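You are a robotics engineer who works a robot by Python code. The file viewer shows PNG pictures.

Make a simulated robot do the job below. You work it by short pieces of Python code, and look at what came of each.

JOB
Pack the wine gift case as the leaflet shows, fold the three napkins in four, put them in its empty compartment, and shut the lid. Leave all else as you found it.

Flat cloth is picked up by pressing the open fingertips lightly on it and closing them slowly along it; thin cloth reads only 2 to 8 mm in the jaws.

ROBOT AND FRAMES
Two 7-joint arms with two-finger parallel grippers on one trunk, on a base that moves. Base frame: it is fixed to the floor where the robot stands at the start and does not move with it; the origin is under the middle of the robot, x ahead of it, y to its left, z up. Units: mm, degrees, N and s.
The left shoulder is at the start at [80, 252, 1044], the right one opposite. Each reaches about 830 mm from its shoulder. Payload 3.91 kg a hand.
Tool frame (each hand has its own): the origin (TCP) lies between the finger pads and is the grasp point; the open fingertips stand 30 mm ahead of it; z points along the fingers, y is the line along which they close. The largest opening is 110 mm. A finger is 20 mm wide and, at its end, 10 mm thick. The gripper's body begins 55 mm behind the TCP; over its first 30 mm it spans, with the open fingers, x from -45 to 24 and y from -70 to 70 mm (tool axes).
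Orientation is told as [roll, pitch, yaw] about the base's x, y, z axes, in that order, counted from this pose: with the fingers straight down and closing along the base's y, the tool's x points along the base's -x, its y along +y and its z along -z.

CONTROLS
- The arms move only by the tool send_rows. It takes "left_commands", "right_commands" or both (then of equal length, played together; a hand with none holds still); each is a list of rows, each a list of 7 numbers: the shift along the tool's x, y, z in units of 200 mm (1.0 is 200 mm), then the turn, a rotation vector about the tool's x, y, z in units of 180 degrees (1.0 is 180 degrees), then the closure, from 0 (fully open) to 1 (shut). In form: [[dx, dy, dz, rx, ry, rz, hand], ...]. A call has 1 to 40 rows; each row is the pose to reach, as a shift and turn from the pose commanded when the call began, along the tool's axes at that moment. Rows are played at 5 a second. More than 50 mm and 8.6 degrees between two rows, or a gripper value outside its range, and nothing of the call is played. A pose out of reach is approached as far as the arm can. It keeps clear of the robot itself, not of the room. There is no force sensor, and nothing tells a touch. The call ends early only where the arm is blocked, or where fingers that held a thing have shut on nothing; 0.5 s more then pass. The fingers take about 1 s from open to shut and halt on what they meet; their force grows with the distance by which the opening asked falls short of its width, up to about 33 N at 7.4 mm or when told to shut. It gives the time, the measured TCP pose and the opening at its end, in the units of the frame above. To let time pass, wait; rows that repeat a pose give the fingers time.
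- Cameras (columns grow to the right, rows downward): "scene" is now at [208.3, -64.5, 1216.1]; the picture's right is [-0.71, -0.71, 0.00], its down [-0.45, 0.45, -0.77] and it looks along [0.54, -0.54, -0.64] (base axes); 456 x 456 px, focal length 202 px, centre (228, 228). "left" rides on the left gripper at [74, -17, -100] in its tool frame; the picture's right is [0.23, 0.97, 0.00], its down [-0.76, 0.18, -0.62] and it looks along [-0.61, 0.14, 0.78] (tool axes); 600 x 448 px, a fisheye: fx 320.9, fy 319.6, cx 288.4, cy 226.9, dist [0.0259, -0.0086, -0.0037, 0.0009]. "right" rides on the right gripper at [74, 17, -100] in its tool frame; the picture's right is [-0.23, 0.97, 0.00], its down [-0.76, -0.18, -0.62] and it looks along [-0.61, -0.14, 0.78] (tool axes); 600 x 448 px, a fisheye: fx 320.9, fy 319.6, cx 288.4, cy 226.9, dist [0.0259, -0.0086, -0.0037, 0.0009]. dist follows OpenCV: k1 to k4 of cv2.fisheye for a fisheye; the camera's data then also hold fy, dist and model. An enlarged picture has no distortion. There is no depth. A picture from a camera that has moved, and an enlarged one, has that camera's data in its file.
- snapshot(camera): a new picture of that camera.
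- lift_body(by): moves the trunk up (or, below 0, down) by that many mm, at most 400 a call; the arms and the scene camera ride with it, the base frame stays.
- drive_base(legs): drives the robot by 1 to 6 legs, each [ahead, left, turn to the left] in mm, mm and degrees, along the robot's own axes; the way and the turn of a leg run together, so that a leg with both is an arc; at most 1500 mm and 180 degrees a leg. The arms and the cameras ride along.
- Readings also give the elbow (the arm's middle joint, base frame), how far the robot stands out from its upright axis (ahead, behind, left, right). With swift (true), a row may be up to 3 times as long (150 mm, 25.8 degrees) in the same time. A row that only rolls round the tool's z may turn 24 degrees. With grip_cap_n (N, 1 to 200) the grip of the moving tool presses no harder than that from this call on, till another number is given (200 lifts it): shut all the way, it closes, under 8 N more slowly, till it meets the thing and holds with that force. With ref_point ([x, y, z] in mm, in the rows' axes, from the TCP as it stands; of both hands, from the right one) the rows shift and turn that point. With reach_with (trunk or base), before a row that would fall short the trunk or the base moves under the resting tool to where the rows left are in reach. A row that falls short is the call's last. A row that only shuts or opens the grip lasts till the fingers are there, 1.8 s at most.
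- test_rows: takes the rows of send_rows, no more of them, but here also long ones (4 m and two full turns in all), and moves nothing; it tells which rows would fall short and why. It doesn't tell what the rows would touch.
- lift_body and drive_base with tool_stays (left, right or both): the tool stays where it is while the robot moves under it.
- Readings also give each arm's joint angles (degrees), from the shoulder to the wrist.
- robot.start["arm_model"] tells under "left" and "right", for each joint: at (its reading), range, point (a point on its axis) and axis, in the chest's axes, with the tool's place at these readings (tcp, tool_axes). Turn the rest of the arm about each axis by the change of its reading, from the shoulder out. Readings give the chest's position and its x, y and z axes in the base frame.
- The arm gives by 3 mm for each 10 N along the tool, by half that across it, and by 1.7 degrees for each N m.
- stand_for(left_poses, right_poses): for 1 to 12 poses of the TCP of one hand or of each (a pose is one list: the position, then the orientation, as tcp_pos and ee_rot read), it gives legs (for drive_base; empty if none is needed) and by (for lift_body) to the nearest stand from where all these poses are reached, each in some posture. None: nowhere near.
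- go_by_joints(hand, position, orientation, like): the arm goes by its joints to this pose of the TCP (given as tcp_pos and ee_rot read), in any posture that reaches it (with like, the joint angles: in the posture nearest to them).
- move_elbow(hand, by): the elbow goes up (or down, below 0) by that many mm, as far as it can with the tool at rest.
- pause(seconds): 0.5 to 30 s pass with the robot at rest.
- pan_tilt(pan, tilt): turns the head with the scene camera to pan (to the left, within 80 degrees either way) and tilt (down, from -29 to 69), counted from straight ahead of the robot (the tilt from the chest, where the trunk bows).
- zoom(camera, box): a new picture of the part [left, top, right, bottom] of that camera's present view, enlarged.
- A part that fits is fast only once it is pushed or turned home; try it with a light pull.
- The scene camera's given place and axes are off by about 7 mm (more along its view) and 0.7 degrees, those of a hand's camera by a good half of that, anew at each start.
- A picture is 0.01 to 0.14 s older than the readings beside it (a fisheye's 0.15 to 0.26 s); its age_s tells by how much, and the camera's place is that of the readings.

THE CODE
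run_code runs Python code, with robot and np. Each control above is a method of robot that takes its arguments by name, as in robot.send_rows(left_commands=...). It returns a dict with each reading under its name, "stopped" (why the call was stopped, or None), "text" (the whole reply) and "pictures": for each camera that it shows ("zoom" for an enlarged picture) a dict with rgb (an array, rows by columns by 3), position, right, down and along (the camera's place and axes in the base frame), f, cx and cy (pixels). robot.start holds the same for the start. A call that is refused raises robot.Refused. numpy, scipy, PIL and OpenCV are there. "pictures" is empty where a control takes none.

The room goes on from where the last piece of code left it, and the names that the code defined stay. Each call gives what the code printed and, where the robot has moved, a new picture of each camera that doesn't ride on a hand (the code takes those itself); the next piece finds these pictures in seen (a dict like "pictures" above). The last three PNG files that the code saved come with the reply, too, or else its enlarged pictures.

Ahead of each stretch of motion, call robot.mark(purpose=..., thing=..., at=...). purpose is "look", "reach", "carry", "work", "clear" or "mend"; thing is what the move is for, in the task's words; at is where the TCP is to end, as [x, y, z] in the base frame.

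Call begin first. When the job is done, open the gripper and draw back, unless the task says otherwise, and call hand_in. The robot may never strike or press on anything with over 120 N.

Request:
begin()

```text
The code runs in /workdir/runs/start0.
time_s: 0.0
left_tcp_pos: [458.3, -56.9, 971.4]
left_ee_rot: [0.3, 0.0, 0.2]
left_grip_width: 110.0
left_joint angles: [135.8, 3.6, -84.5, 87.8, 102.3, -96.9, 85.7]
left_elbow: [405.1, 243.0, 1120.0]
right_tcp_pos: [347.1, -480.3, 1050.2]
right_ee_rot: [-0.5, 0.1, -0.2]
right_grip_width: 110.0
right_joint angles: [55.6, 117.0, -5.7, 113.5, 119.9, -96.3, 18.5]
right_elbow: [50.8, -550.0, 1193.1]
trunk travel left (down, up): [-306.0, 208.0]
robot x, y, heading: [-1.0, 0.1, -0.4]
stands out: [510.0, 320.0, 320.0, 630.0]
chest position: [63.0, -0.1, 1055.5]
chest axes: [[0.8359, 0.0, -0.5489], [0.0, 1.0, 0.0], [0.5489, 0.0, 0.8359]]
head pan, tilt: [-44.9, 39.9]
at 0 s; pictures: scene
```

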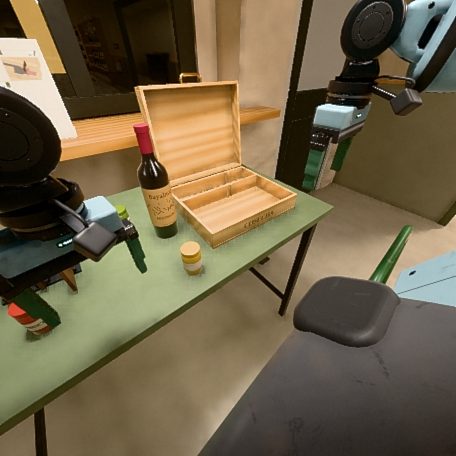

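```python
import json
from PIL import Image
print(robot.start.keys())
for k,v in robot.start.items():
    if k not in('pictures',): print(k,v)
print({k:v for k,v in robot.start['pictures']['scene'].items() if k!='rgb'})
for c in ['left','right']:
    r=robot.snapshot(camera=c)
    Image.fromarray(r['pictures'][c]['rgb']).save(f'{c}.png')
    print({k:v for k,v in r['pictures'][c].items() if k!='rgb'})
r=robot.zoom(camera='scene',box=[110,60,330,280])
Image.fromarray(r['pictures']['zoom']['rgb']).save('z.png')
print({k:v for k,v in r['pictures']['zoom'].items() if k!='rgb'}, r['pictures']['zoom']['rgb'].shape)
```

```text
dict_keys(['stopped', 'text', 'time_s', 'left_tcp_pos', 'left_ee_rot', 'left_grip_width', 'left_joint angles', 'left_elbow', 'right_tcp_pos', 'right_ee_rot', 'right_grip_width', 'right_joint angles', 'right_elbow', 'trunk travel left (down, up)', 'robot x, y, heading', 'stands out', 'chest position', 'chest axes', 'head pan, tilt', 'pictures', 'arm_model'])
stopped None
text time_s: 0.0
left_tcp_pos: [458.3, -56.9, 971.4]
left_ee_rot: [0.3, 0.0, 0.2]
left_grip_width: 110.0
left_joint angles: [135.8, 3.6, -84.5, 87.8, 102.3, -96.9, 85.7]
left_elbow: [405.1, 243.0, 1120.0]
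right_tcp_pos: [347.1, -480.3, 1050.2]
right_ee_rot: [-0.5, 0.1, -0.2]
right_grip_width: 110.0
right_joint angles: [55.6, 117.0, -5.7, 113.5, 119.9, -96.3, 18.5]
right_elbow: [50.8, -550.0, 1193.1]
trunk travel left (down, up): [-306.0, 208.0]
robot x, y, heading: [-1.0, 0.1, -0.4]
stands out: [510.0, 320.0, 320.0, 630.0]
chest position: [63.0, -0.1, 1055.5]
chest axes: [[0.8359, 0.0, -0.5489], [0.0, 1.0, 0.0], [0.5489, 0.0, 0.8359]]
head pan, tilt: [-44.9, 39.9]
time_s 0.0
left_tcp_pos [458.3, -56.9, 971.4]
left_ee_rot [0.3, 0.0, 0.2]
left_grip_width 110.0
left_joint angles [135.8, 3.6, -84.5, 87.8, 102.3, -96.9, 85.7]
left_elbow [405.1, 243.0, 1120.0]
right_tcp_pos [347.1, -480.3, 1050.2]
right_ee_rot [-0.5, 0.1, -0.2]
right_grip_width 110.0
right_joint angles [55.6, 117.0, -5.7, 113.5, 119.9, -96.3, 18.5]
right_elbow [50.8, -550.0, 1193.1]
trunk travel left (down, up) [-306.0, 208.0]
robot x, y, heading [-1.0, 0.1, -0.4]
stands out [510.0, 320.0, 320.0, 630.0]
chest position [63.0, -0.1, 1055.5]
chest axes [[0.8359, 0.0, -0.5489], [0.0, 1.0, 0.0], [0.5489, 0.0, 0.8359]]
head pan, tilt [-44.9, 39.9]
arm_model {'left': {'at': [135.8, 3.62, -84.48, 87.81, 102.28, -96.92, 85.67], 'range': [[-66.0, 170.0], [-23.0, 147.0], [-147.0, 147.0], [2.0, 144.0], [-164.0, 164.0], [-115.0, 115.0], [-172.0, 172.0]], 'point': [[20.0, 182.0, 0.0], [20.0, 252.0, 0.0], [89.5, 258.3, 71.4], [250.8, 243.2, 241.5], [271.9, 148.9, 276.5], [272.2, -57.9, 305.6], [302.4, -57.7, 259.6]], 'axis': [[0.0, -1.0, 0.0], [-0.7169, 0.0, 0.6972], [-0.6958, -0.0632, -0.7154], [0.7178, -0.096, -0.6896], [-0.0016, 0.9902, -0.1394], [-0.833, -0.0784, -0.5476], [-0.549, -0.0048, 0.8358]], 'slides': [False, False, False, False, False, False, False], 'tcp': [376.5, -57.0, 146.8], 'tool_axes': [[-0.8358, -0.003,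 -0.549], [-0.0051, 1.0, 0.0024], [0.549, 0.0048, -0.8358]]}, 'right': {'at': [55.64, 117.01, -5.72, 113.46, 119.95, -96.28, 18.5], 'range': [[-66.0, 170.0], [-23.0, 147.0], [-147.0, 147.0], [2.0, 144.0], [-164.0, 164.0], [-115.0, 115.0], [-172.0, 172.0]], 'point': [[20.0, -182.0, 0.0], [20.0, -252.0, 0.0], [-17.4, -341.0, 25.6], [-85.7, -549.9, 108.4], [-16.5, -544.1, 184.2], [136.3, -478.7, 310.7], [166.4, -479.2, 264.7]], 'axis': [[0.0, -1.0, 0.0], [-0.5644, 0.0, -0.8255], [-0.3749, -0.8909, 0.2563], [-0.6755, 0.4518, 0.5827], [0.7317, 0.3131, 0.6055], [0.2583, -0.9494, 0.1788], [0.5469, -0.0089, -0.8371]], 'slides': [False, False, False, False, False, False, False], 'tcp': [240.3, -480.4, 151.6], 'tool_axes': [[-0.8371, 0.0034, -0.547], [0.0078, 1.0, -0.0056], [0.5469, -0.0089, -0.8371]]}}
{'position': array([ 208.3,  -64.5, 1216.1]), 'right': array([-0.7064, -0.7079,  0.    ]), 'down': array([-0.4543,  0.4534, -0.7668]), 'along': array([ 0.5428, -0.5416, -0.6419]), 'f': 202.3, 'cx': 228.0, 'cy': 228.0, 'age_s': 0.037}
{'position': array([ 385.7,  -75.3, 1071.2]), 'right': array([-0.2284,  0.9736,  0.0043]), 'down': array([0.761 , 0.1758, 0.6245]), 'along': array([ 0.6072,  0.146 , -0.7809]), 'f': 320.9, 'cx': 288.4, 'cy': 226.9, 'fy': 319.6, 'dist': array([ 0.0259, -0.0086, -0.0037,  0.0009]), 'model': 'fisheye', 'age_s': 0.216}
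{'position': array([ 273.7, -461.4, 1150.3]), 'right': array([ 0.2319,  0.9727, -0.0094]), 'down': array([ 0.7618, -0.1756,  0.6236]), 'along': array([ 0.6048, -0.1517, -0.7817]), 'f': 320.9, 'cx': 288.4, 'cy': 226.9, 'fy': 319.6, 'dist': array([ 0.0259, -0.0086, -0.0037,  0.0009]), 'model': 'fisheye', 'age_s': 0.216}
{'position': array([ 208.3,  -64.5, 1216.1]), 'right': array([-0.7064, -0.7079,  0.    ]), 'down': array([-0.4543,  0.4534, -0.7668]), 'along': array([ 0.5428, -0.5416, -0.6419]), 'f': 419.3, 'cx': 244.6, 'cy': 348.2, 'age_s': 0.037} (456, 456, 3)
at 0 s; pictures: left.png, right.png, z.png
```

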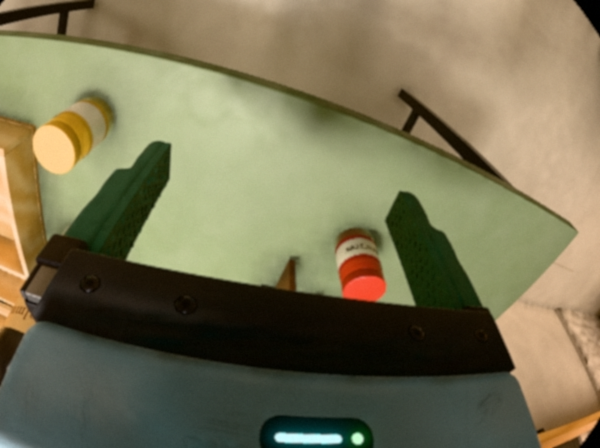

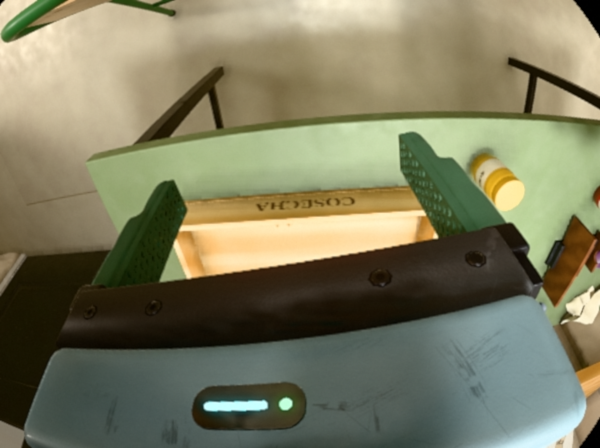

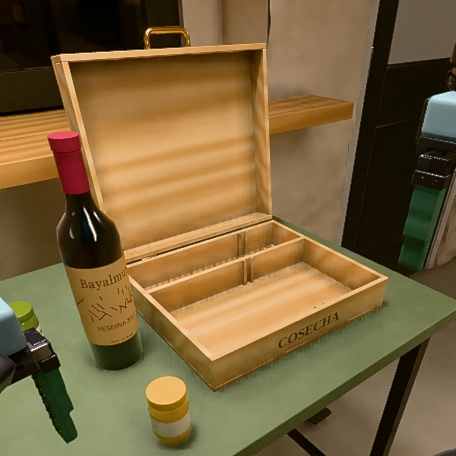

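```python
def save(r,key,name):
    Image.fromarray(r['pictures'][key]['rgb']).save(name)
    return r['pictures'][key]
P={}
P['s0']=robot.start['pictures']['scene']
P['z0']=r['pictures']['zoom']
robot.mark(purpose='look',thing='leaflet and the things on the table',at=[458,-57,971])
r=robot.pan_tilt(pan=0,tilt=25)
print(r['text'])
```

```text
time_s: 1.5
left_tcp_pos: [458.4, -56.9, 971.4]
left_ee_rot: [0.3, 0.0, 0.2]
left_grip_width: 110.0
left_joint angles: [135.8, 3.6, -84.5, 87.8, 102.3, -96.9, 85.7]
left_elbow: [405.1, 243.0, 1120.0]
right_tcp_pos: [347.1, -480.3, 1050.3]
right_ee_rot: [-0.5, 0.1, -0.2]
right_grip_width: 110.0
right_joint angles: [55.6, 117.0, -5.7, 113.5, 119.9, -96.3, 18.5]
right_elbow: [50.8, -550.0, 1193.1]
trunk travel left (down, up): [-306.0, 208.0]
robot x, y, heading: [-1.0, 0.1, -0.4]
stands out: [510.0, 320.0, 320.0, 630.0]
chest position: [63.0, -0.1, 1055.5]
chest axes: [[0.8359, 0.0, -0.5489], [0.0, 1.0, 0.0], [0.5489, 0.0, 0.8359]]
head pan, tilt: [0.0, 25.0]
at 2 s; pictures: scene
```

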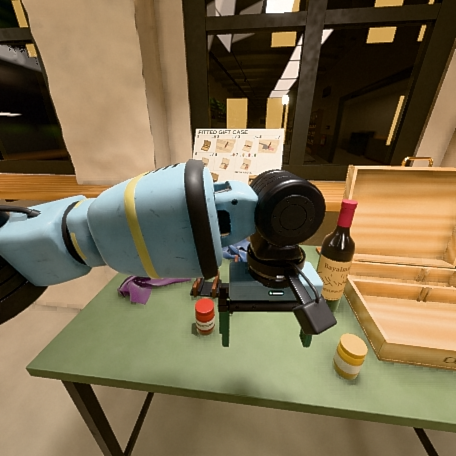

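```python
P['s1']=seen['scene']
print({k:v for k,v in P['s1'].items() if k!='rgb'})
r=robot.zoom(camera='scene',box=[190,115,290,215]); P['z1']=save(r,'zoom','z1.png')
r=robot.zoom(camera='scene',box=[100,210,300,410]); P['z2']=save(r,'zoom','z2.png')
r=robot.zoom(camera='scene',box=[280,190,456,400]); P['z3']=save(r,'zoom','z3.png')
```

```text
{'position': array([ 2.4310e+02, -1.0000e-01,  1.2411e+03]), 'right': array([-7.e-04, -1.e+00,  0.e+00]), 'down': array([-4.227e-01,  3.000e-04, -9.063e-01]), 'along': array([ 9.063e-01, -7.000e-04, -4.227e-01]), 'f': 202.3, 'cx': 228.0, 'cy': 228.0, 'age_s': 0.031}
at 2 s; pictures: z1.png, z2.png, z3.png
```

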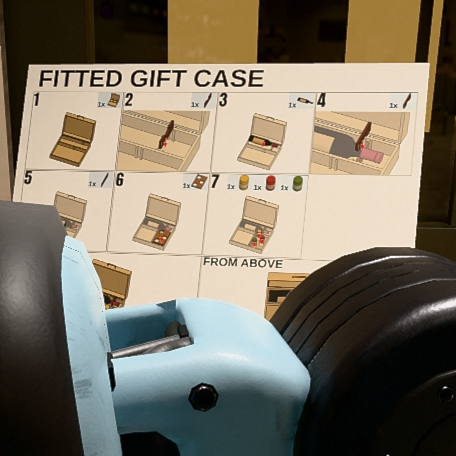

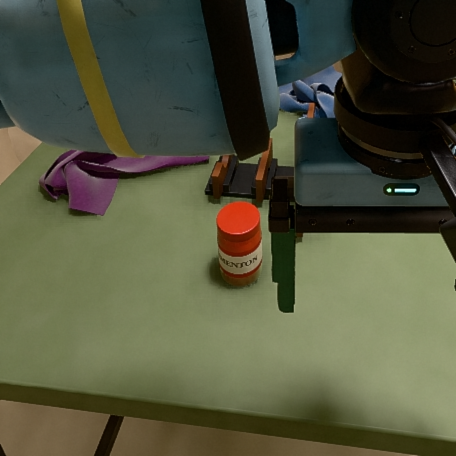

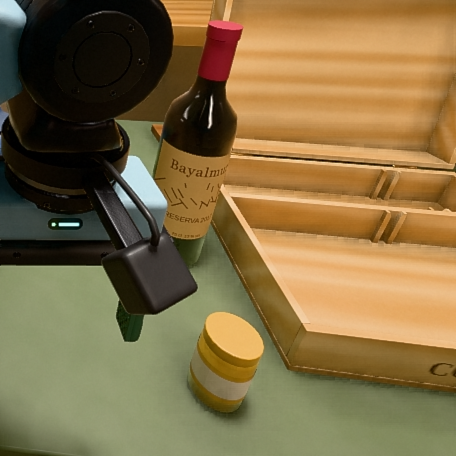

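```python
from scipy.spatial.transform import Rotation as Rot, Slerp
import cv2
np.set_printoptions(precision=1,suppress=True,linewidth=160)
R0=np.diag([-1.,1,-1])
def RR(rpy): return Rot.from_euler('xyz',rpy,degrees=True).as_matrix()@R0
def rpy(R): return Rot.from_matrix(R@R0.T).as_euler('xyz',degrees=True)
S={}   # last reading
CMD={}
def upd(r):
    global S
    if 'left_tcp_pos' in r: S={k:v for k,v in r.items() if k!='pictures'}
    return r
def meas(h): return np.array(S[h+'_tcp_pos'],float),RR(S[h+'_ee_rot'])
def sync(h=None):
    for k in ([h] if h else ['left','right']):
        p,R=meas(k); CMD[k]=dict(p=p,R=R,g=CMD.get(k,{}).get('g',0.))
upd(robot.start); sync()
def gw(w): return float(np.clip(1-w/110.,0,1))
def path(h,wps,v=42.,w=7.5,blend=30.,ease=True,n=None):
    """wps: list of (p,R,g); returns list of absolute (p,R,g)"""
    c=CMD[h]; pts=[(c['p'],c['R'],c['g'])]
    for wp in wps:
        p,R,g=wp
        pts.append((np.array(p,float) if p is not None else pts[-1][0],R if R is not None else pts[-1][1],g if g is not None else pts[-1][2]))
    L=[]
    for a,b in zip(pts[:-1],pts[1:]):
        ang=np.degrees(Rot.from_matrix(a[1].T@b[1]).magnitude())
        L.append(max(np.linalg.norm(b[0]-a[0])/v,ang/w,1e-3))
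    cum=np.r_[0,np.cumsum(L)]
    sl=Slerp(cum,Rot.from_matrix([q[1] for q in pts]))
    Pp=np.array([q[0] for q in pts]); G=np.array([q[2] for q in pts])
    T=cum[-1]
    def pos(s): return np.array([np.interp(s,cum,Pp[:,i]) for i in range(3)])
    def posb(s):
        for i in range(1,len(pts)-1):
            d0=np.linalg.norm(Pp[i]-Pp[i-1]); d1=np.linalg.norm(Pp[i+1]-Pp[i])
            if d0<1 or d1<1 or blend<=0: continue
            a=min(blend/d0,0.45)*L[i-1]; b=min(blend/d1,0.45)*L[i]
            if cum[i]-a<s<cum[i]+b:
                t=0.5*(s-(cum[i]-a))/a if s<cum[i] else 0.5+0.5*(s-cum[i])/b
                A=pos(cum[i]-a);B=pos(cum[i]+b)
                return (1-t)**2*A+2*t*(1-t)*Pp[i]+t*t*B
        return pos(s)
    if n is None: n=max(1,int(np.ceil(T+(1.5 if ease and T>1.2 else 0))))
    if ease and n>=3:
        wt=np.ones(n); wt[0]=0.5; wt[-1]=0.35
        if n>=5: wt[-2]=0.7; wt[1]=0.9
    else: wt=np.ones(n)
    ss=np.cumsum(wt)/wt.sum()*T
    ss[-1]=T
    return [(posb(s),sl(min(s,T)).as_matrix(),float(np.interp(s,cum,G))) for s in ss]
def torows(h,ab):
    c=CMD[h]; rows=[]
    for p,R,g in ab:
        d=c['R'].T@(p-c['p'])/200.; rv=Rot.from_matrix(c['R'].T@R).as_rotvec()/np.pi
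        rows.append([float(x) for x in (*d,*rv,g)])
    return rows
def brief(r):
    s=f"t={r.get('time_s')} stopped={r.get('stopped')}"
    for h in('left','right'):
        s+=f"\n {h}: {np.array(r[h+'_tcp_pos'])} {np.array(r[h+'_ee_rot'])} w={r[h+'_grip_width']} q={np.array(r[h+'_joint angles'])} elb={np.array(r[h+'_elbow'])}"
    print(s)
def play(L=None,R=None,quiet=False,**kw):
    ab={'left':L,'right':R}; ab={k:list(v) for k,v in ab.items() if v}
    n=max(len(v) for v in ab.values())
    for k in ab: ab[k]+= [ab[k][-1]]*(n-len(ab[k]))
    for i in range(0,n,40):
        r=robot.send_rows(**{k+'_commands':torows(k,v[i:i+40]) for k,v in ab.items()},**kw); upd(r)
        for k,v in ab.items():
            p,Rm,g=v[i:i+40][-1]; CMD[k]=dict(p=p,R=Rm,g=g)
        if r['stopped']:
            print('STOPPED',r['text']); 
            for k in ab: sync(k)
            break
    if not quiet: brief(r)
    for k in ab:
        e=np.linalg.norm(meas(k)[0]-CMD[k]['p'])
        if e>3: print('off cmd',k,meas(k)[0]-CMD[k]['p'])
    return r
def move(h,wps,quiet=False,kw={},**k):
    ab=path(h,wps,**k)
    return play(**{'L' if h=='left' else 'R':ab},quiet=quiet,**kw)
def test(h,wps,**k):
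    ab=path(h,wps,**k)
    if len(ab)>40: ab=[ab[i] for i in np.linspace(0,len(ab)-1,40).astype(int)]
    r=robot.test_rows(**{h+'_commands':torows(h,ab)}); print(r['text']); return r
test('left',[([400,380,1040],RR([0,0,0]),0)])
```

```text
every row is in reach
at 2 s; pictures: scene
```

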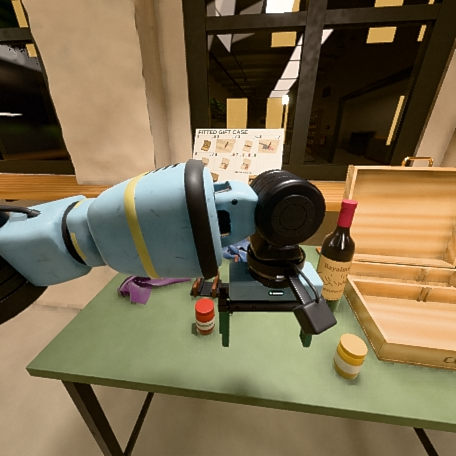

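```python
robot.mark(purpose='look',thing='leaflet and the parts hidden by the left arm',at=[400,380,1020])
r=move('left',[([400,380,1020],RR([0,0,0]),0)])
r=robot.snapshot(camera='scene'); P['s2']=save(r,'scene','s2.png')
r=robot.zoom(camera='scene',box=[190,120,290,220]); P['z4']=save(r,'zoom','z4.png')
r=robot.zoom(camera='scene',box=[110,190,340,420]); P['z5']=save(r,'zoom','z5.png')
```

```text
t=4.5 stopped=None
 left: [ 400.4  380.2 1020.2] [-0.2  0.1  0.1] w=110.0 q=[ 134.3   74.5  -71.7  117.7  107.4 -113.8   47.5] elb=[ 192.2  565.1 1077.8]
 right: [ 347.1 -480.3 1050.3] [-0.5  0.1 -0.2] w=110.0 q=[ 55.6 116.9  -5.9 113.6 119.8 -96.1  18.6] elb=[  51.1 -549.8 1193.9]
at 5 s; pictures: scene, s2.png, z4.png, z5.png
```

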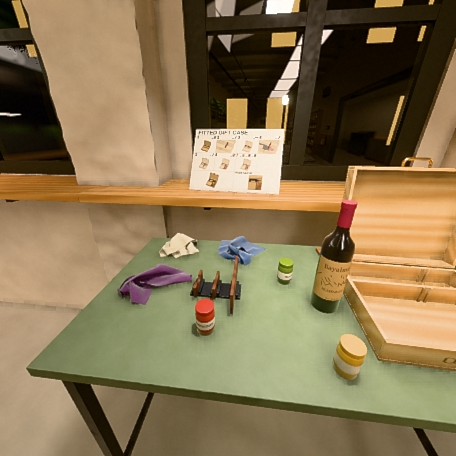

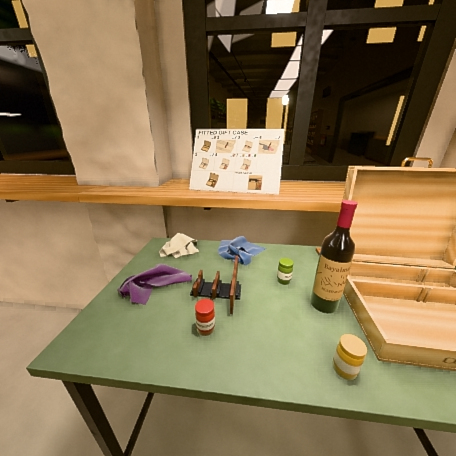

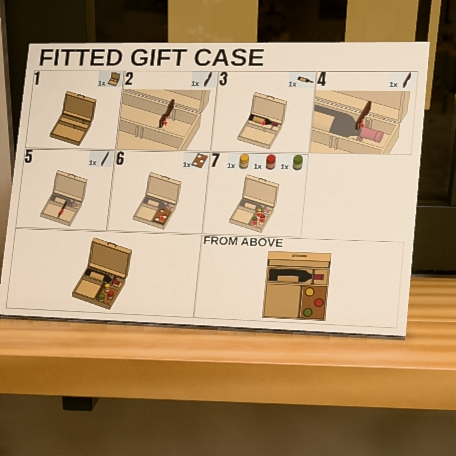

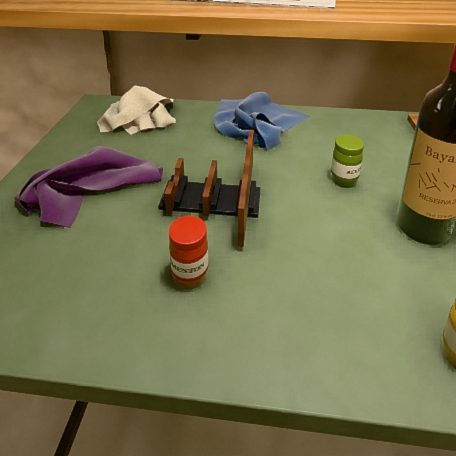

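```python
def zoom(box,name,cam='scene',up=2):
    r=robot.zoom(camera=cam,box=box); p=r['pictures']['zoom']
    im=Image.fromarray(p['rgb']); 
    if up!=1: im=im.resize((im.width*up,im.height*up),Image.LANCZOS)
    im.save(name); return p
P['l1']=zoom([192,128,242,178],'a.png')
P['l2']=zoom([234,128,284,178],'b.png')
P['l3']=zoom([228,160,272,204],'c.png')
```

```text
at 5 s; pictures: a.png, b.png, c.png
```

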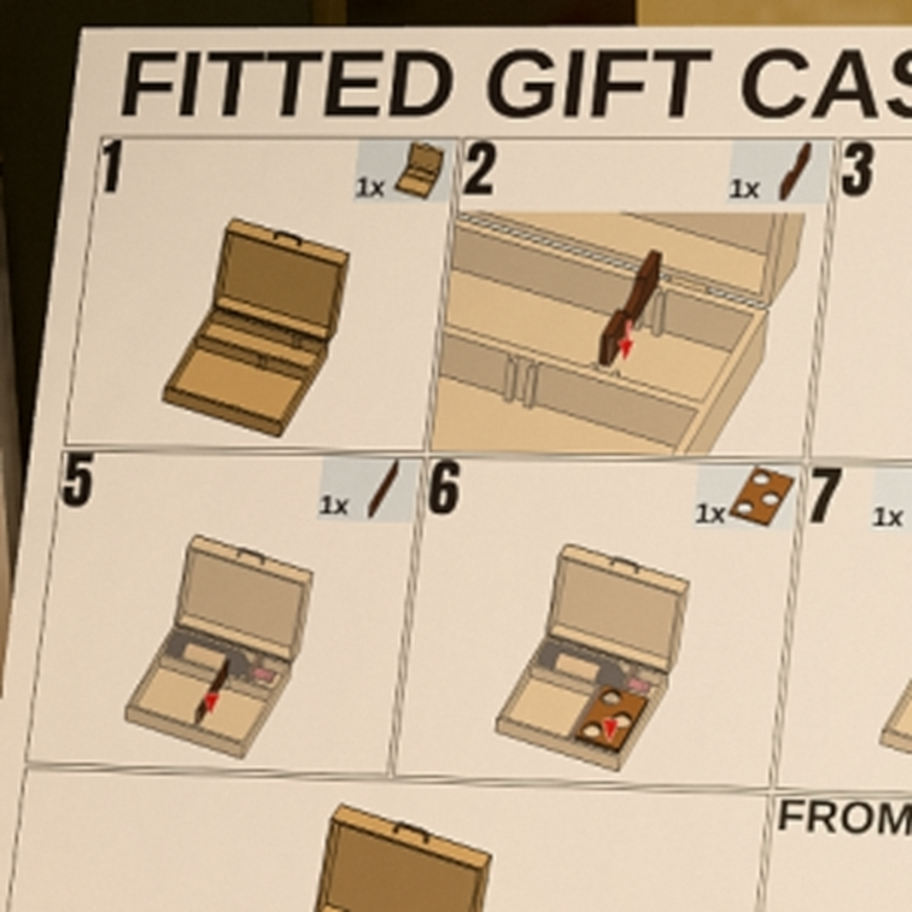

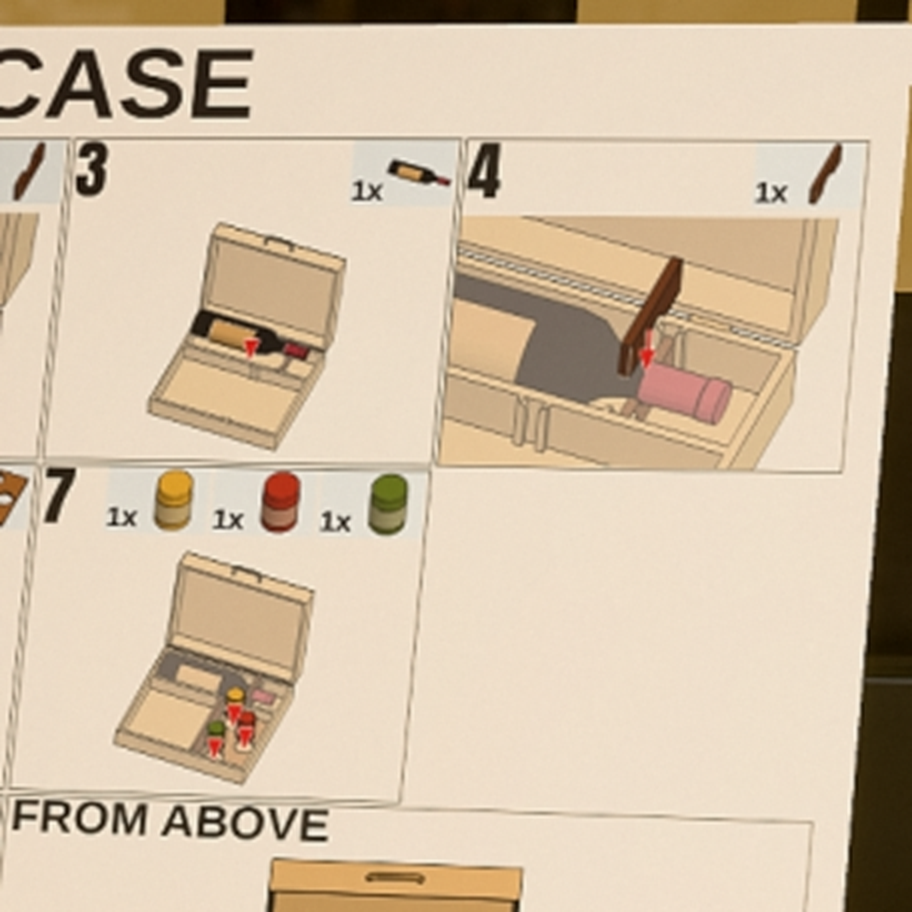

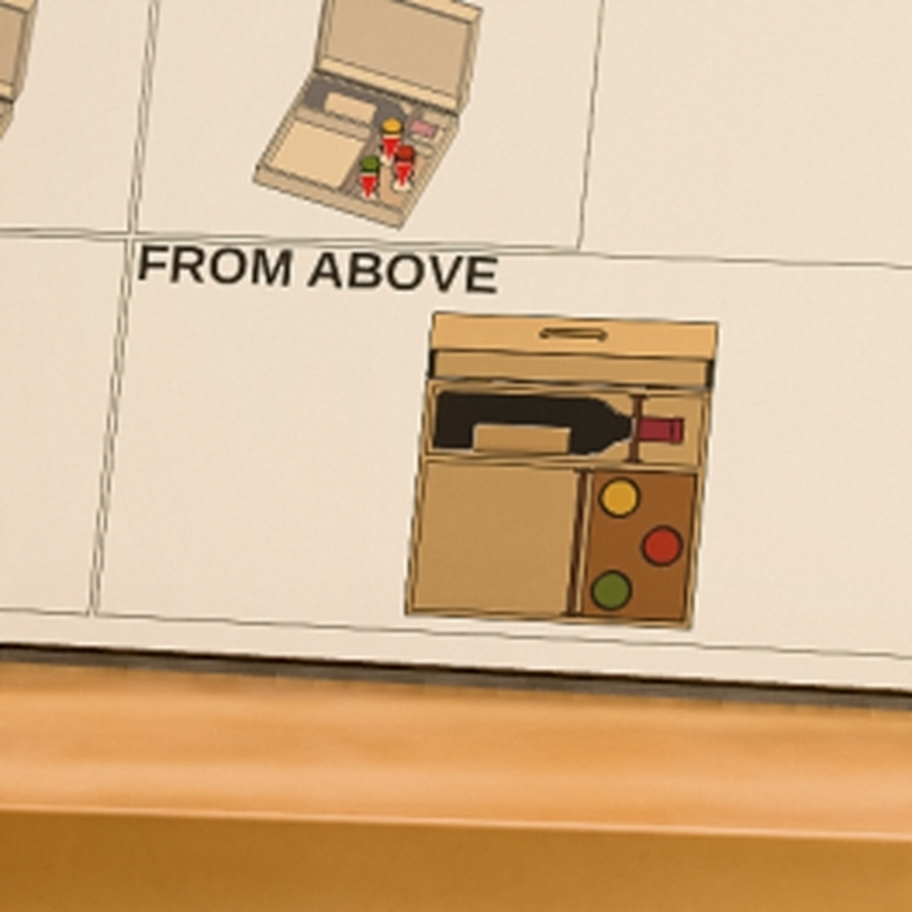

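```python
P['r1']=zoom([180,245,256,321],'a.png')
P['r2']=zoom([280,215,380,315],'b.png')
P['r3']=zoom([196,160,236,200],'c.png')
```

```text
at 5 s; pictures: a.png, b.png, c.png
```

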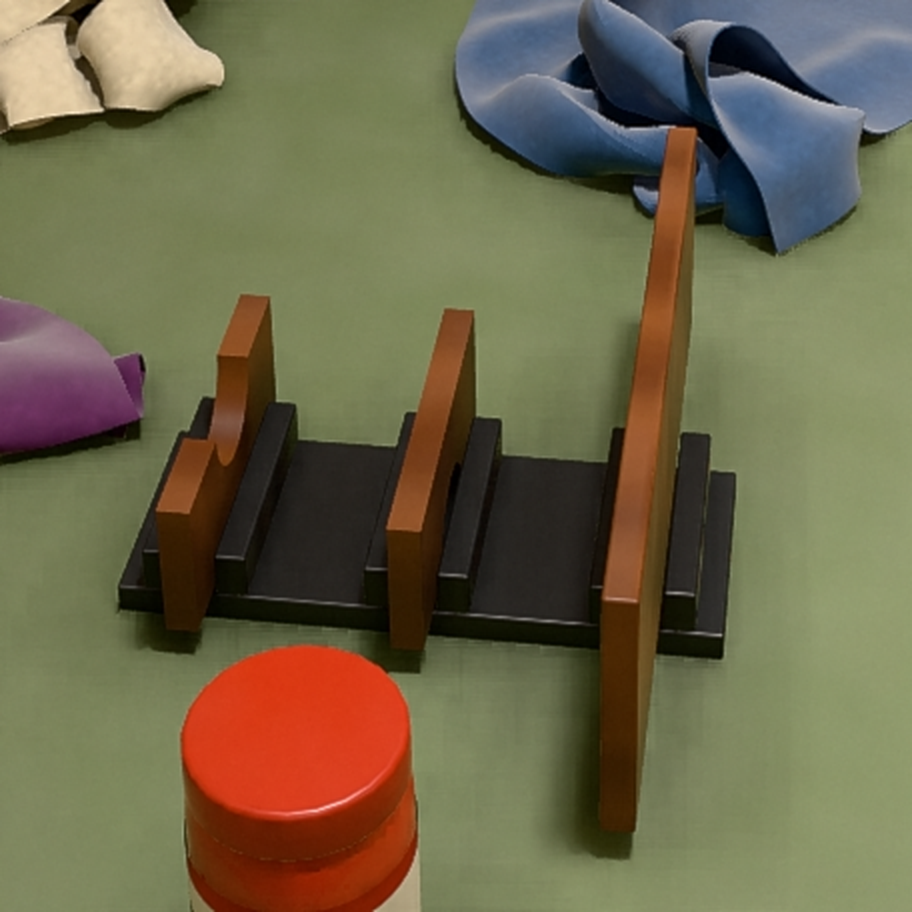

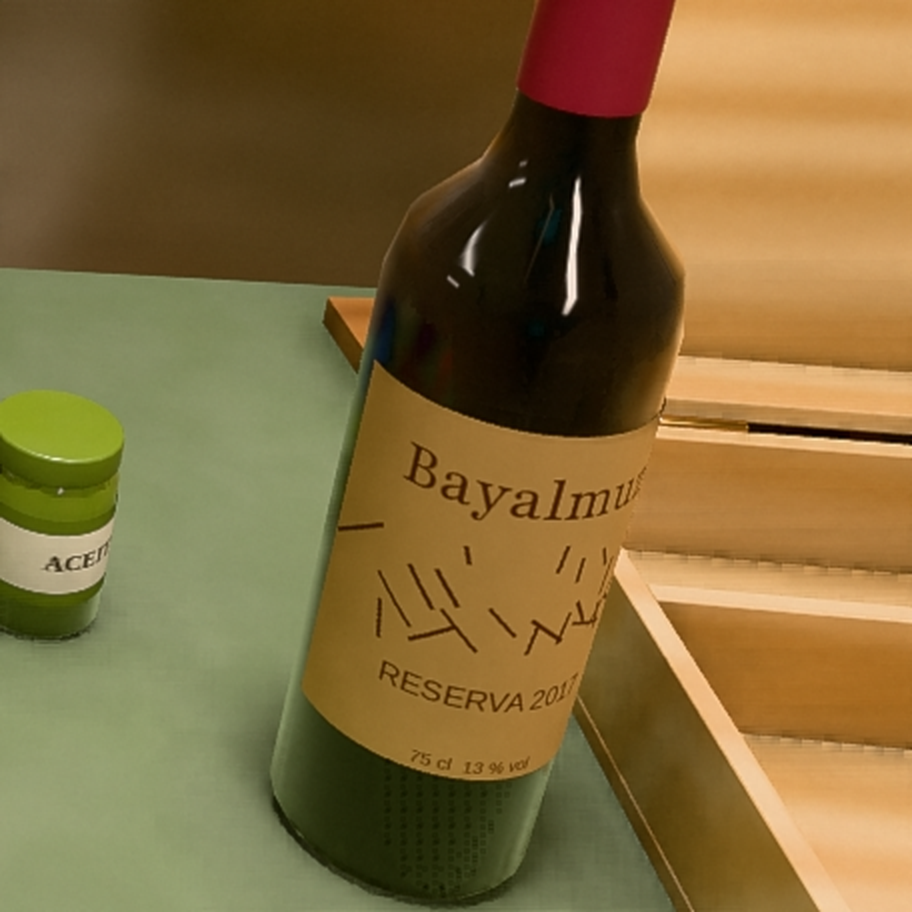

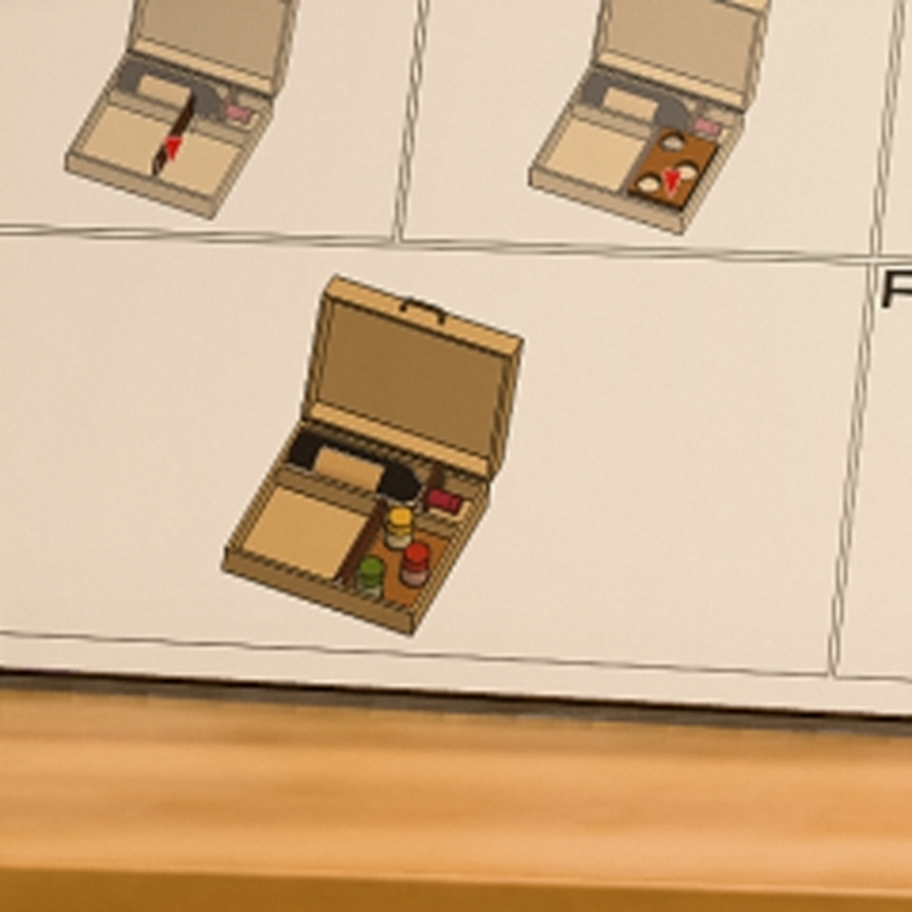

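```python
def cam(p): return np.array(p['position'],float),np.array([p['right'],p['down'],p['along']],float).T
def ray(p,uv):
    o,M=cam(p); u,v=uv
    if p.get('model')=='fisheye':
        x=(u-p['cx'])/p['f']; y=(v-p['cy'])/p['fy']; td=np.hypot(x,y); t=td; k=p['dist']
        for _ in range(20): t=td/(1+k[0]*t**2+k[1]*t**4+k[2]*t**6+k[3]*t**8)
        d=np.array([np.sin(t)*x/max(td,1e-9),np.sin(t)*y/max(td,1e-9),np.cos(t)])
    else: d=np.array([(u-p['cx'])/p['f'],(v-p['cy'])/p.get('fy',p['f']),1])
    d=M@d; return o,d/np.linalg.norm(d)
def proj(p,X):
    o,M=cam(p); c=(np.atleast_2d(np.array(X,float))-o)@np.linalg.inv(M).T
    if p.get('model')=='fisheye':
        r=np.hypot(c[:,0],c[:,1]); t=np.arctan2(r,c[:,2]); k=p['dist']
        td=t*(1+k[0]*t**2+k[1]*t**4+k[2]*t**6+k[3]*t**8)
        uv=np.c_[p['cx']+p['f']*td*c[:,0]/np.maximum(r,1e-9),p['cy']+p['fy']*td*c[:,1]/np.maximum(r,1e-9)]
    else: uv=np.c_[p['cx']+p['f']*c[:,0]/c[:,2],p['cy']+p.get('fy',p['f'])*c[:,1]/c[:,2]]
    return uv[0] if np.ndim(X)==1 else uv
def atz(p,uv,z):
    o,d=ray(p,uv); return o+d*(z-o[2])/d[2]
def tri(*obs):
    A=np.zeros((3,3));b=np.zeros(3); rs=[ray(p,uv) for p,uv in obs]
    for o,d in rs:
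        Q=np.eye(3)-np.outer(d,d);A+=Q;b+=Q@o
    X=np.linalg.solve(A,b)
    return X,np.array([np.linalg.norm(np.cross(X-o,d)) for o,d in rs])
P['L0']=dict(position=[385.7,-75.3,1071.2],right=[-0.2284,0.9736,0.0043],down=[0.761,0.1758,0.6245],along=[0.6072,0.146,-0.7809],f=320.9,cx=288.4,cy=226.9,fy=319.6,dist=[0.0259,-0.0086,-0.0037,0.0009],model='fisheye',rgb=np.array(Image.open('left.png')))
P['R0']=dict(position=[273.7,-461.4,1150.3],right=[0.2319,0.9727,-0.0094],down=[0.7618,-0.1756,0.6236],along=[0.6048,-0.1517,-0.7817],f=320.9,cx=288.4,cy=226.9,fy=319.6,dist=[0.0259,-0.0086,-0.0037,0.0009],model='fisheye',rgb=np.array(Image.open('right.png')))
print('yellow top',tri((P['L0'],(56,148)),(P['R0'],(510,194)),(P['s2'],(352,345)),(P['s0'],(191,249))))
print('red top',tri((P['L0'],(364,288)),(P['s2'],(204.7,306.5))))
print('table corner NL',tri((P['L0'],(577,231)),(P['s2'],(27,368))))
print('table corner NR',tri((P['R0'],(88,160)),(P['s0'],(334,207))))
r=robot.snapshot(camera='left'); P['L1']=save(r,'left','a.png')
P['r4']=zoom([336,156,456,276],'b.png')
P['r5']=zoom([336,256,456,376],'c.png')
```

```text
yellow top (array([ 507.4, -241.5,  865.8]), array([2.1, 2.4, 3. , 3.3]))
red top (array([606.4,  56.1, 863.9]), array([0.4, 0.4]))
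table corner NL (array([515.7, 440.6, 777.4]), array([0.6, 0.6]))
table corner NR (array([ 367.8, -763.5,  806.4]), array([0.6, 0.6]))
at 5 s; pictures: a.png, b.png, c.png
```

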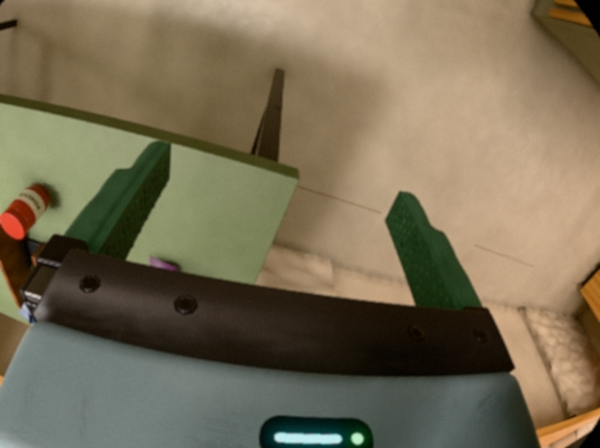

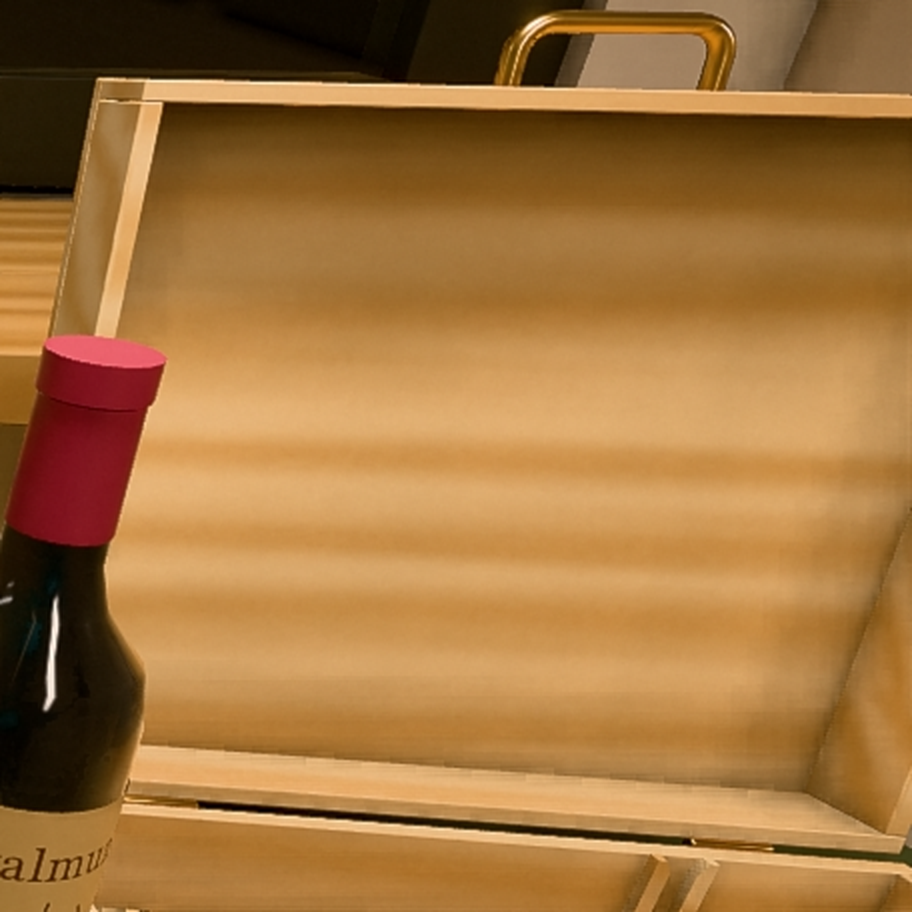

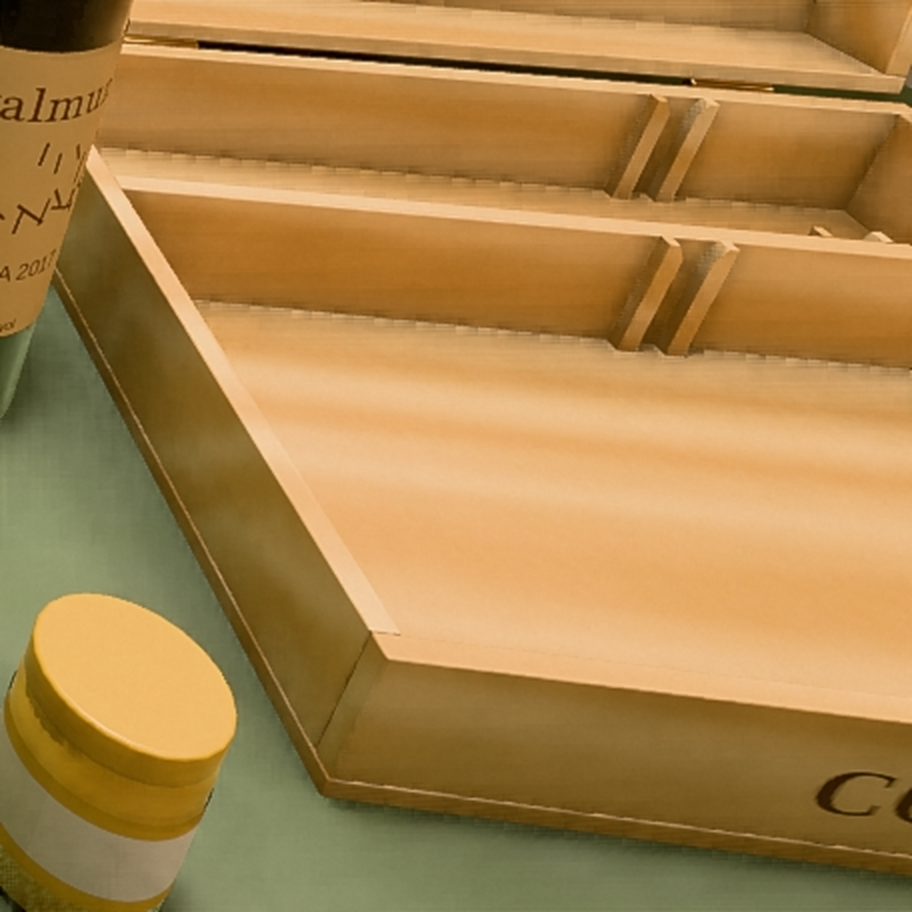

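```python
P['t1']=zoom([0,330,76,406],'a.png')
P['t2']=zoom([250,130,350,230],'b.png',cam='left')
P['t3']=zoom([0,130,200,330],'c.png',cam='left')
for k in ['t1','t2','t3']: print({a:b for a,b in P[k].items() if a!='rgb'},P[k]['rgb'].shape)
```

```text
{'position': array([ 242.7,   -0. , 1242.7]), 'right': array([-0., -1.,  0.]), 'down': array([-0.4,  0. , -0.9]), 'along': array([ 0.9, -0. , -0.4]), 'f': 1213.9, 'cx': 1368.0, 'cy': -612.0, 'age_s': 0.036} (456, 456, 3)
{'position': array([ 327.8,  363. , 1120.1]), 'right': array([-0.2,  1. , -0. ]), 'down': array([0.8, 0.2, 0.6]), 'along': array([ 0.6,  0.1, -0.8]), 'f': 1842.2, 'cx': 229.4, 'cy': 581.7, 'age_s': 0.215} (600, 600, 3)
{'position': array([ 327.8,  363. , 1120.1]), 'right': array([-0.2,  1. , -0. ]), 'down': array([0.8, 0.2, 0.6]), 'along': array([ 0.6,  0.1, -0.8]), 'f': 593.7, 'cx': 767.2, 'cy': 290.7, 'age_s': 0.215} (600, 600, 3)
at 5 s; pictures: a.png, b.png, c.png
```

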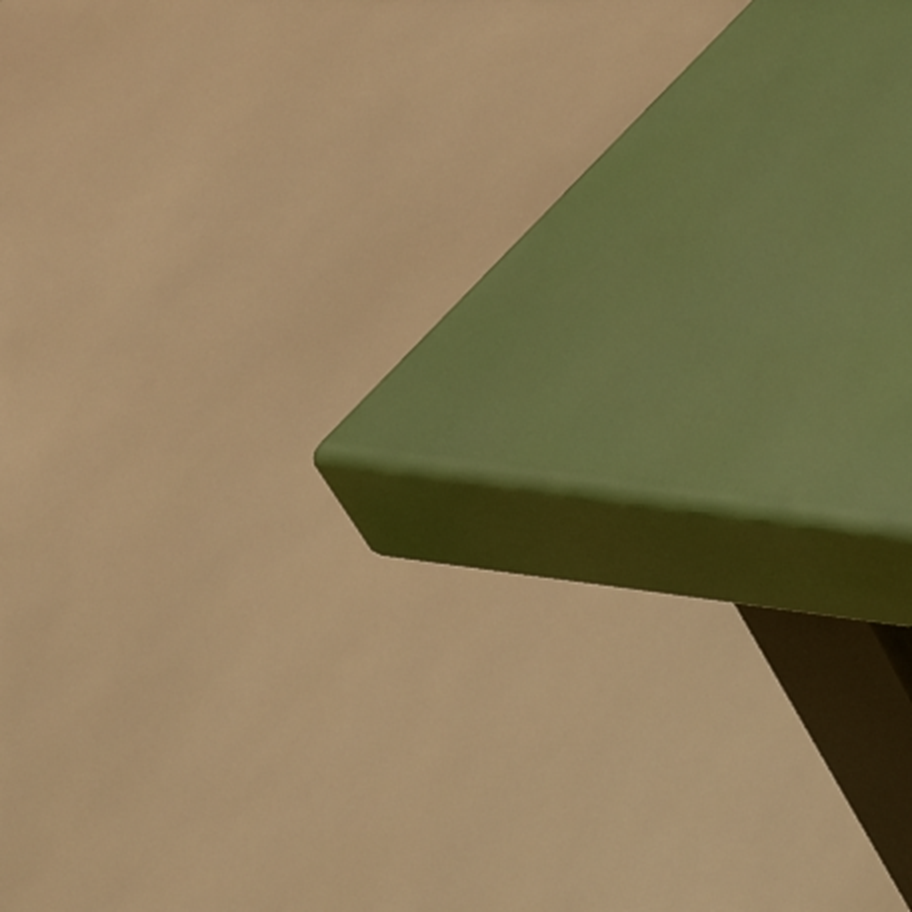

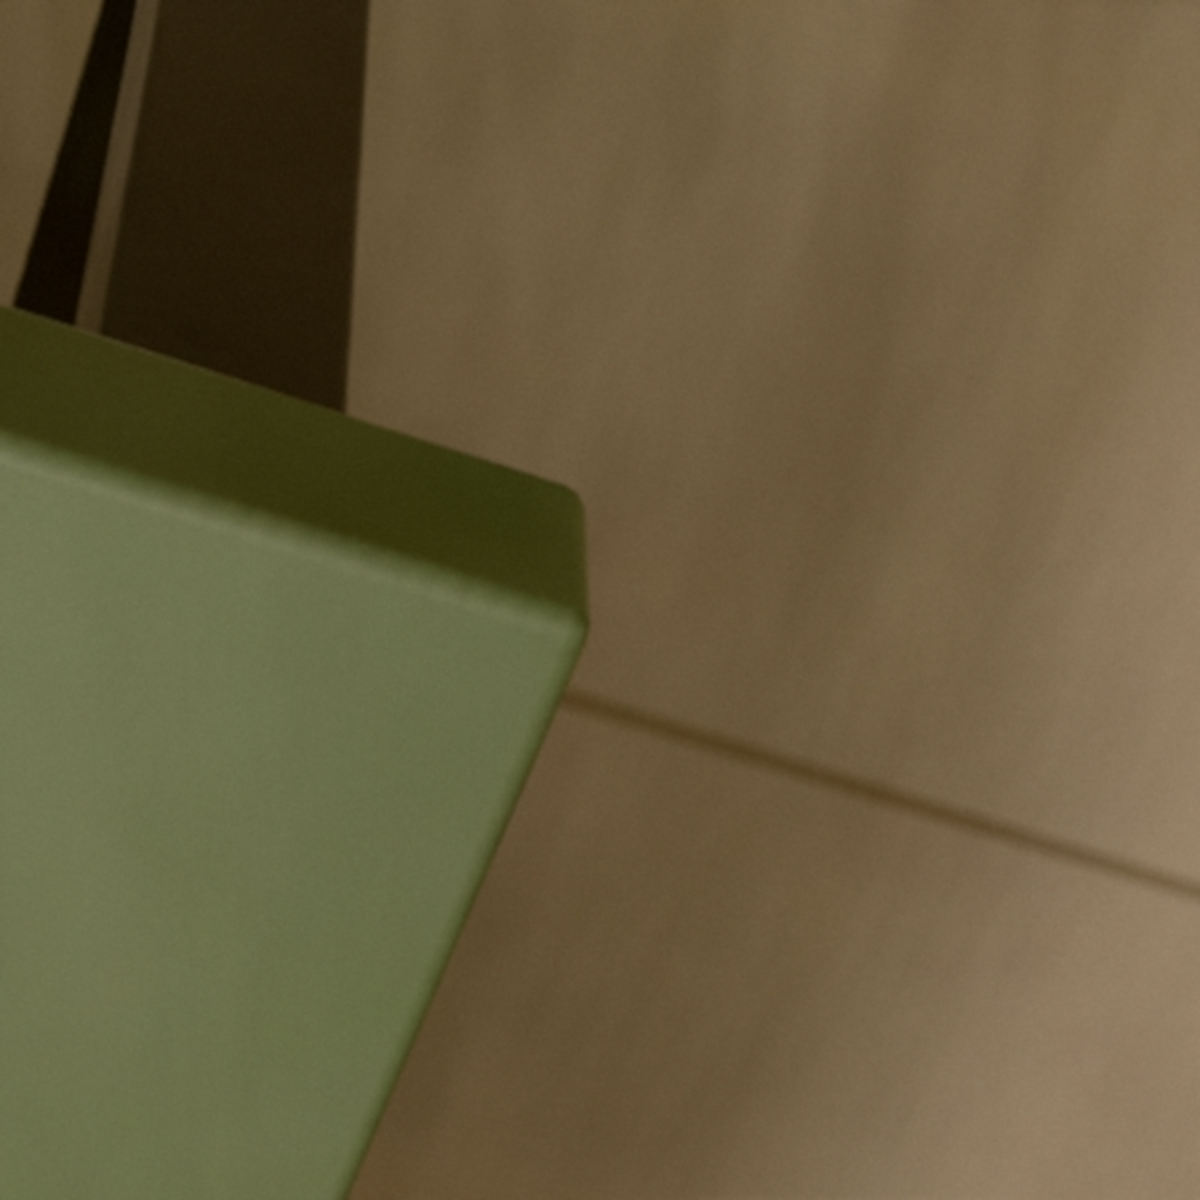

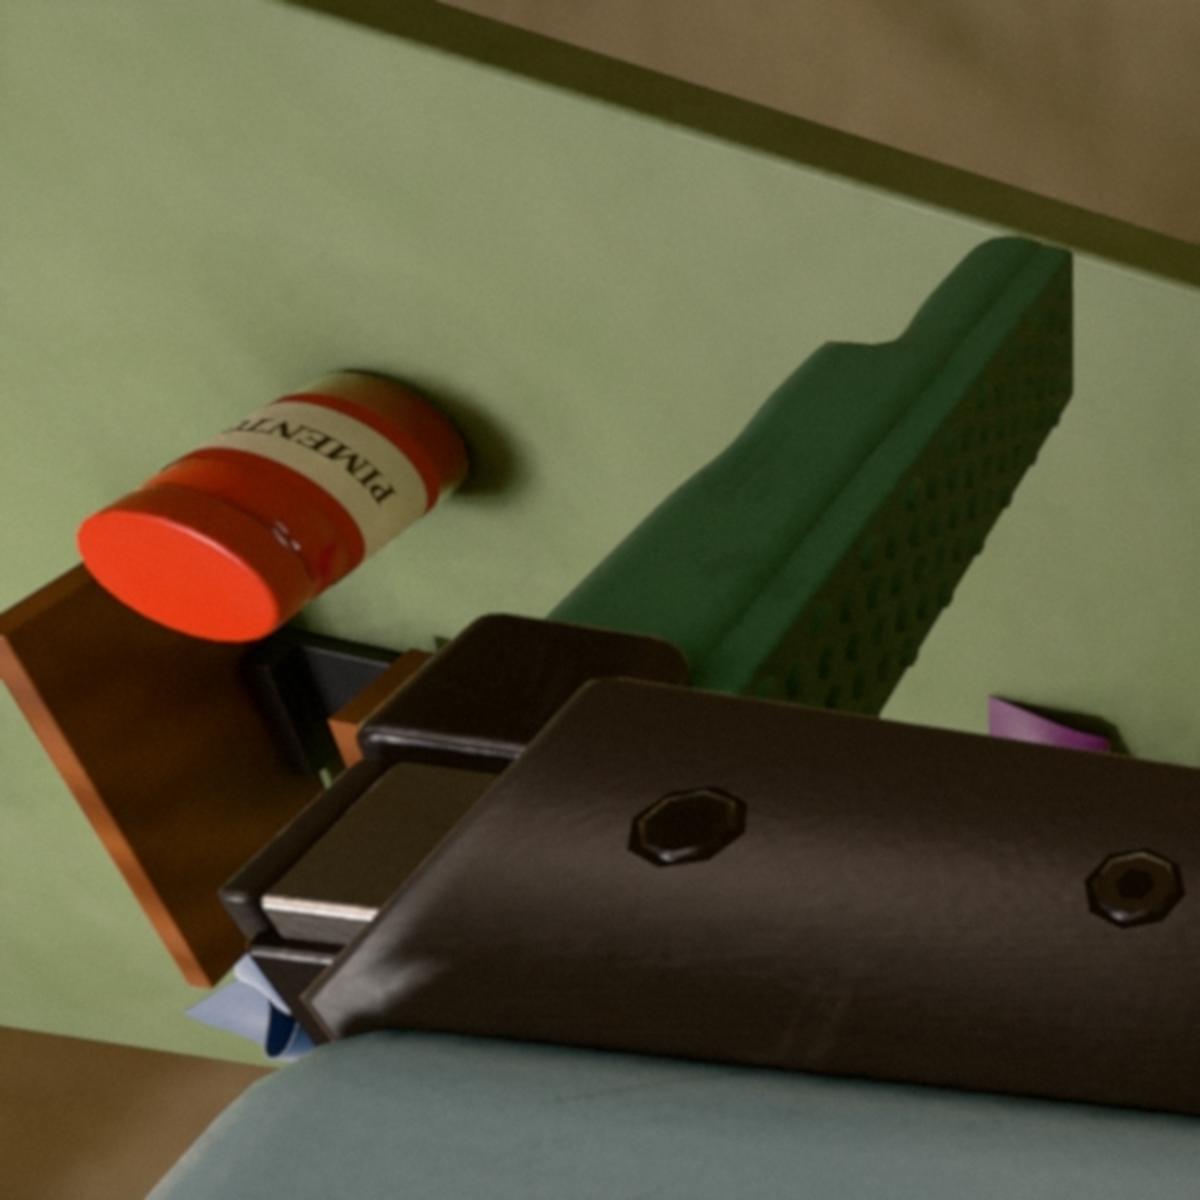

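```python
def U(k,u,v,up=2): return (P[k],(u/up,v/up))
print('NL',tri(U('t1',316,453),U('t2',586,627),(P['L0'],(577,231))))
print('NL2',tri(U('t2',586,627),(P['L0'],(577,231))))
print('red',tri(U('t3',178,574),U('r1',297,730),(P['L0'],(364,288))))
print('div near top',tri(U('t3',0,637),U('r1',607,597)))
print('div far top',tri(U('t3',207,985),U('r1',668,128)))
ZT=785
for n,uv in dict(NL=(27,368),FL=(153,237.5)).items(): print(n,atz(P['s2'],uv,ZT))
print('far edge',atz(*U('r2',0,267),ZT),atz(*U('r2',378,286),ZT))
print('near edge',atz(P['s2'],(456,423),ZT))
print('tray corner',atz(*U('r2',323,325),ZT),atz(*U('r2',358,370),ZT))
print('case FL bottom',atz(*U('r5',325,795),ZT),atz(*U('r5',912,872),ZT),atz(*U('r5',55,285),ZT))
for n,uv in dict(FL=(213,391),FR=(383,305)).items(): print(n,atz(P['z0'],uv,ZT))
print('FR',atz(P['s0'],(334,207),ZT))
print('bottle base',atz(*U('r2',405,830),ZT))
print('bottle top',tri(U('r4',105,353),(P['z0'],(63,135))))
print('green',atz(*U('r2',45,610),ZT))
```

```text
NL (array([508.4, 420.2, 793.2]), array([6.2, 3. , 4. ]))
NL2 (array([510.9, 418. , 790.9]), array([0.5, 0.5]))
red (array([601.1,  53.6, 870.6]), array([0.7, 1.6, 1.4]))
div near top (array([638.7,  -6.8, 870.3]), array([0.2, 0.2]))
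div far top (array([817.7, -26.2, 871.7]), array([0.5, 0.5]))
NL [510.5 432.9 785. ]
FL [1114.9  364.1  785. ]
far edge [1048.2 -237.9  785. ] [1029.3 -419.3  785. ]
near edge [ 418.6 -398.1  785. ]
tray corner [ 992.7 -377.9  785. ] [ 953.7 -378.5  785. ]
case FL bottom [ 525.8 -335.7  785. ] [ 504.5 -485.9  785. ] [ 734.3 -364.4  785. ]
FL [ 537.3 -329.1  785. ]
FR [ 481.3 -694.   785. ]
FR [ 376.8 -800.2  785. ]
bottle base [ 683.2 -282.8  785. ]
bottle top (array([ 643.9, -252.2, 1114.1]), array([0.3, 0.3]))
green [ 789.7 -194.3  785. ]
at 5 s; pictures: none, as the robot has not moved
```

```python
P['n1']=zoom([112,222,202,312],'a.png')
P['n2']=zoom([204,212,280,288],'b.png')
robot.mark(purpose='look',thing='wine gift case and the room for the base',at=[400,380,1020])
r=upd(robot.pan_tilt(pan=-25,tilt=55)); print(r['stands out'])
```

```text
[450.0, 310.0, 640.0, 630.0]
at 6 s; pictures: scene, a.png, b.png
```

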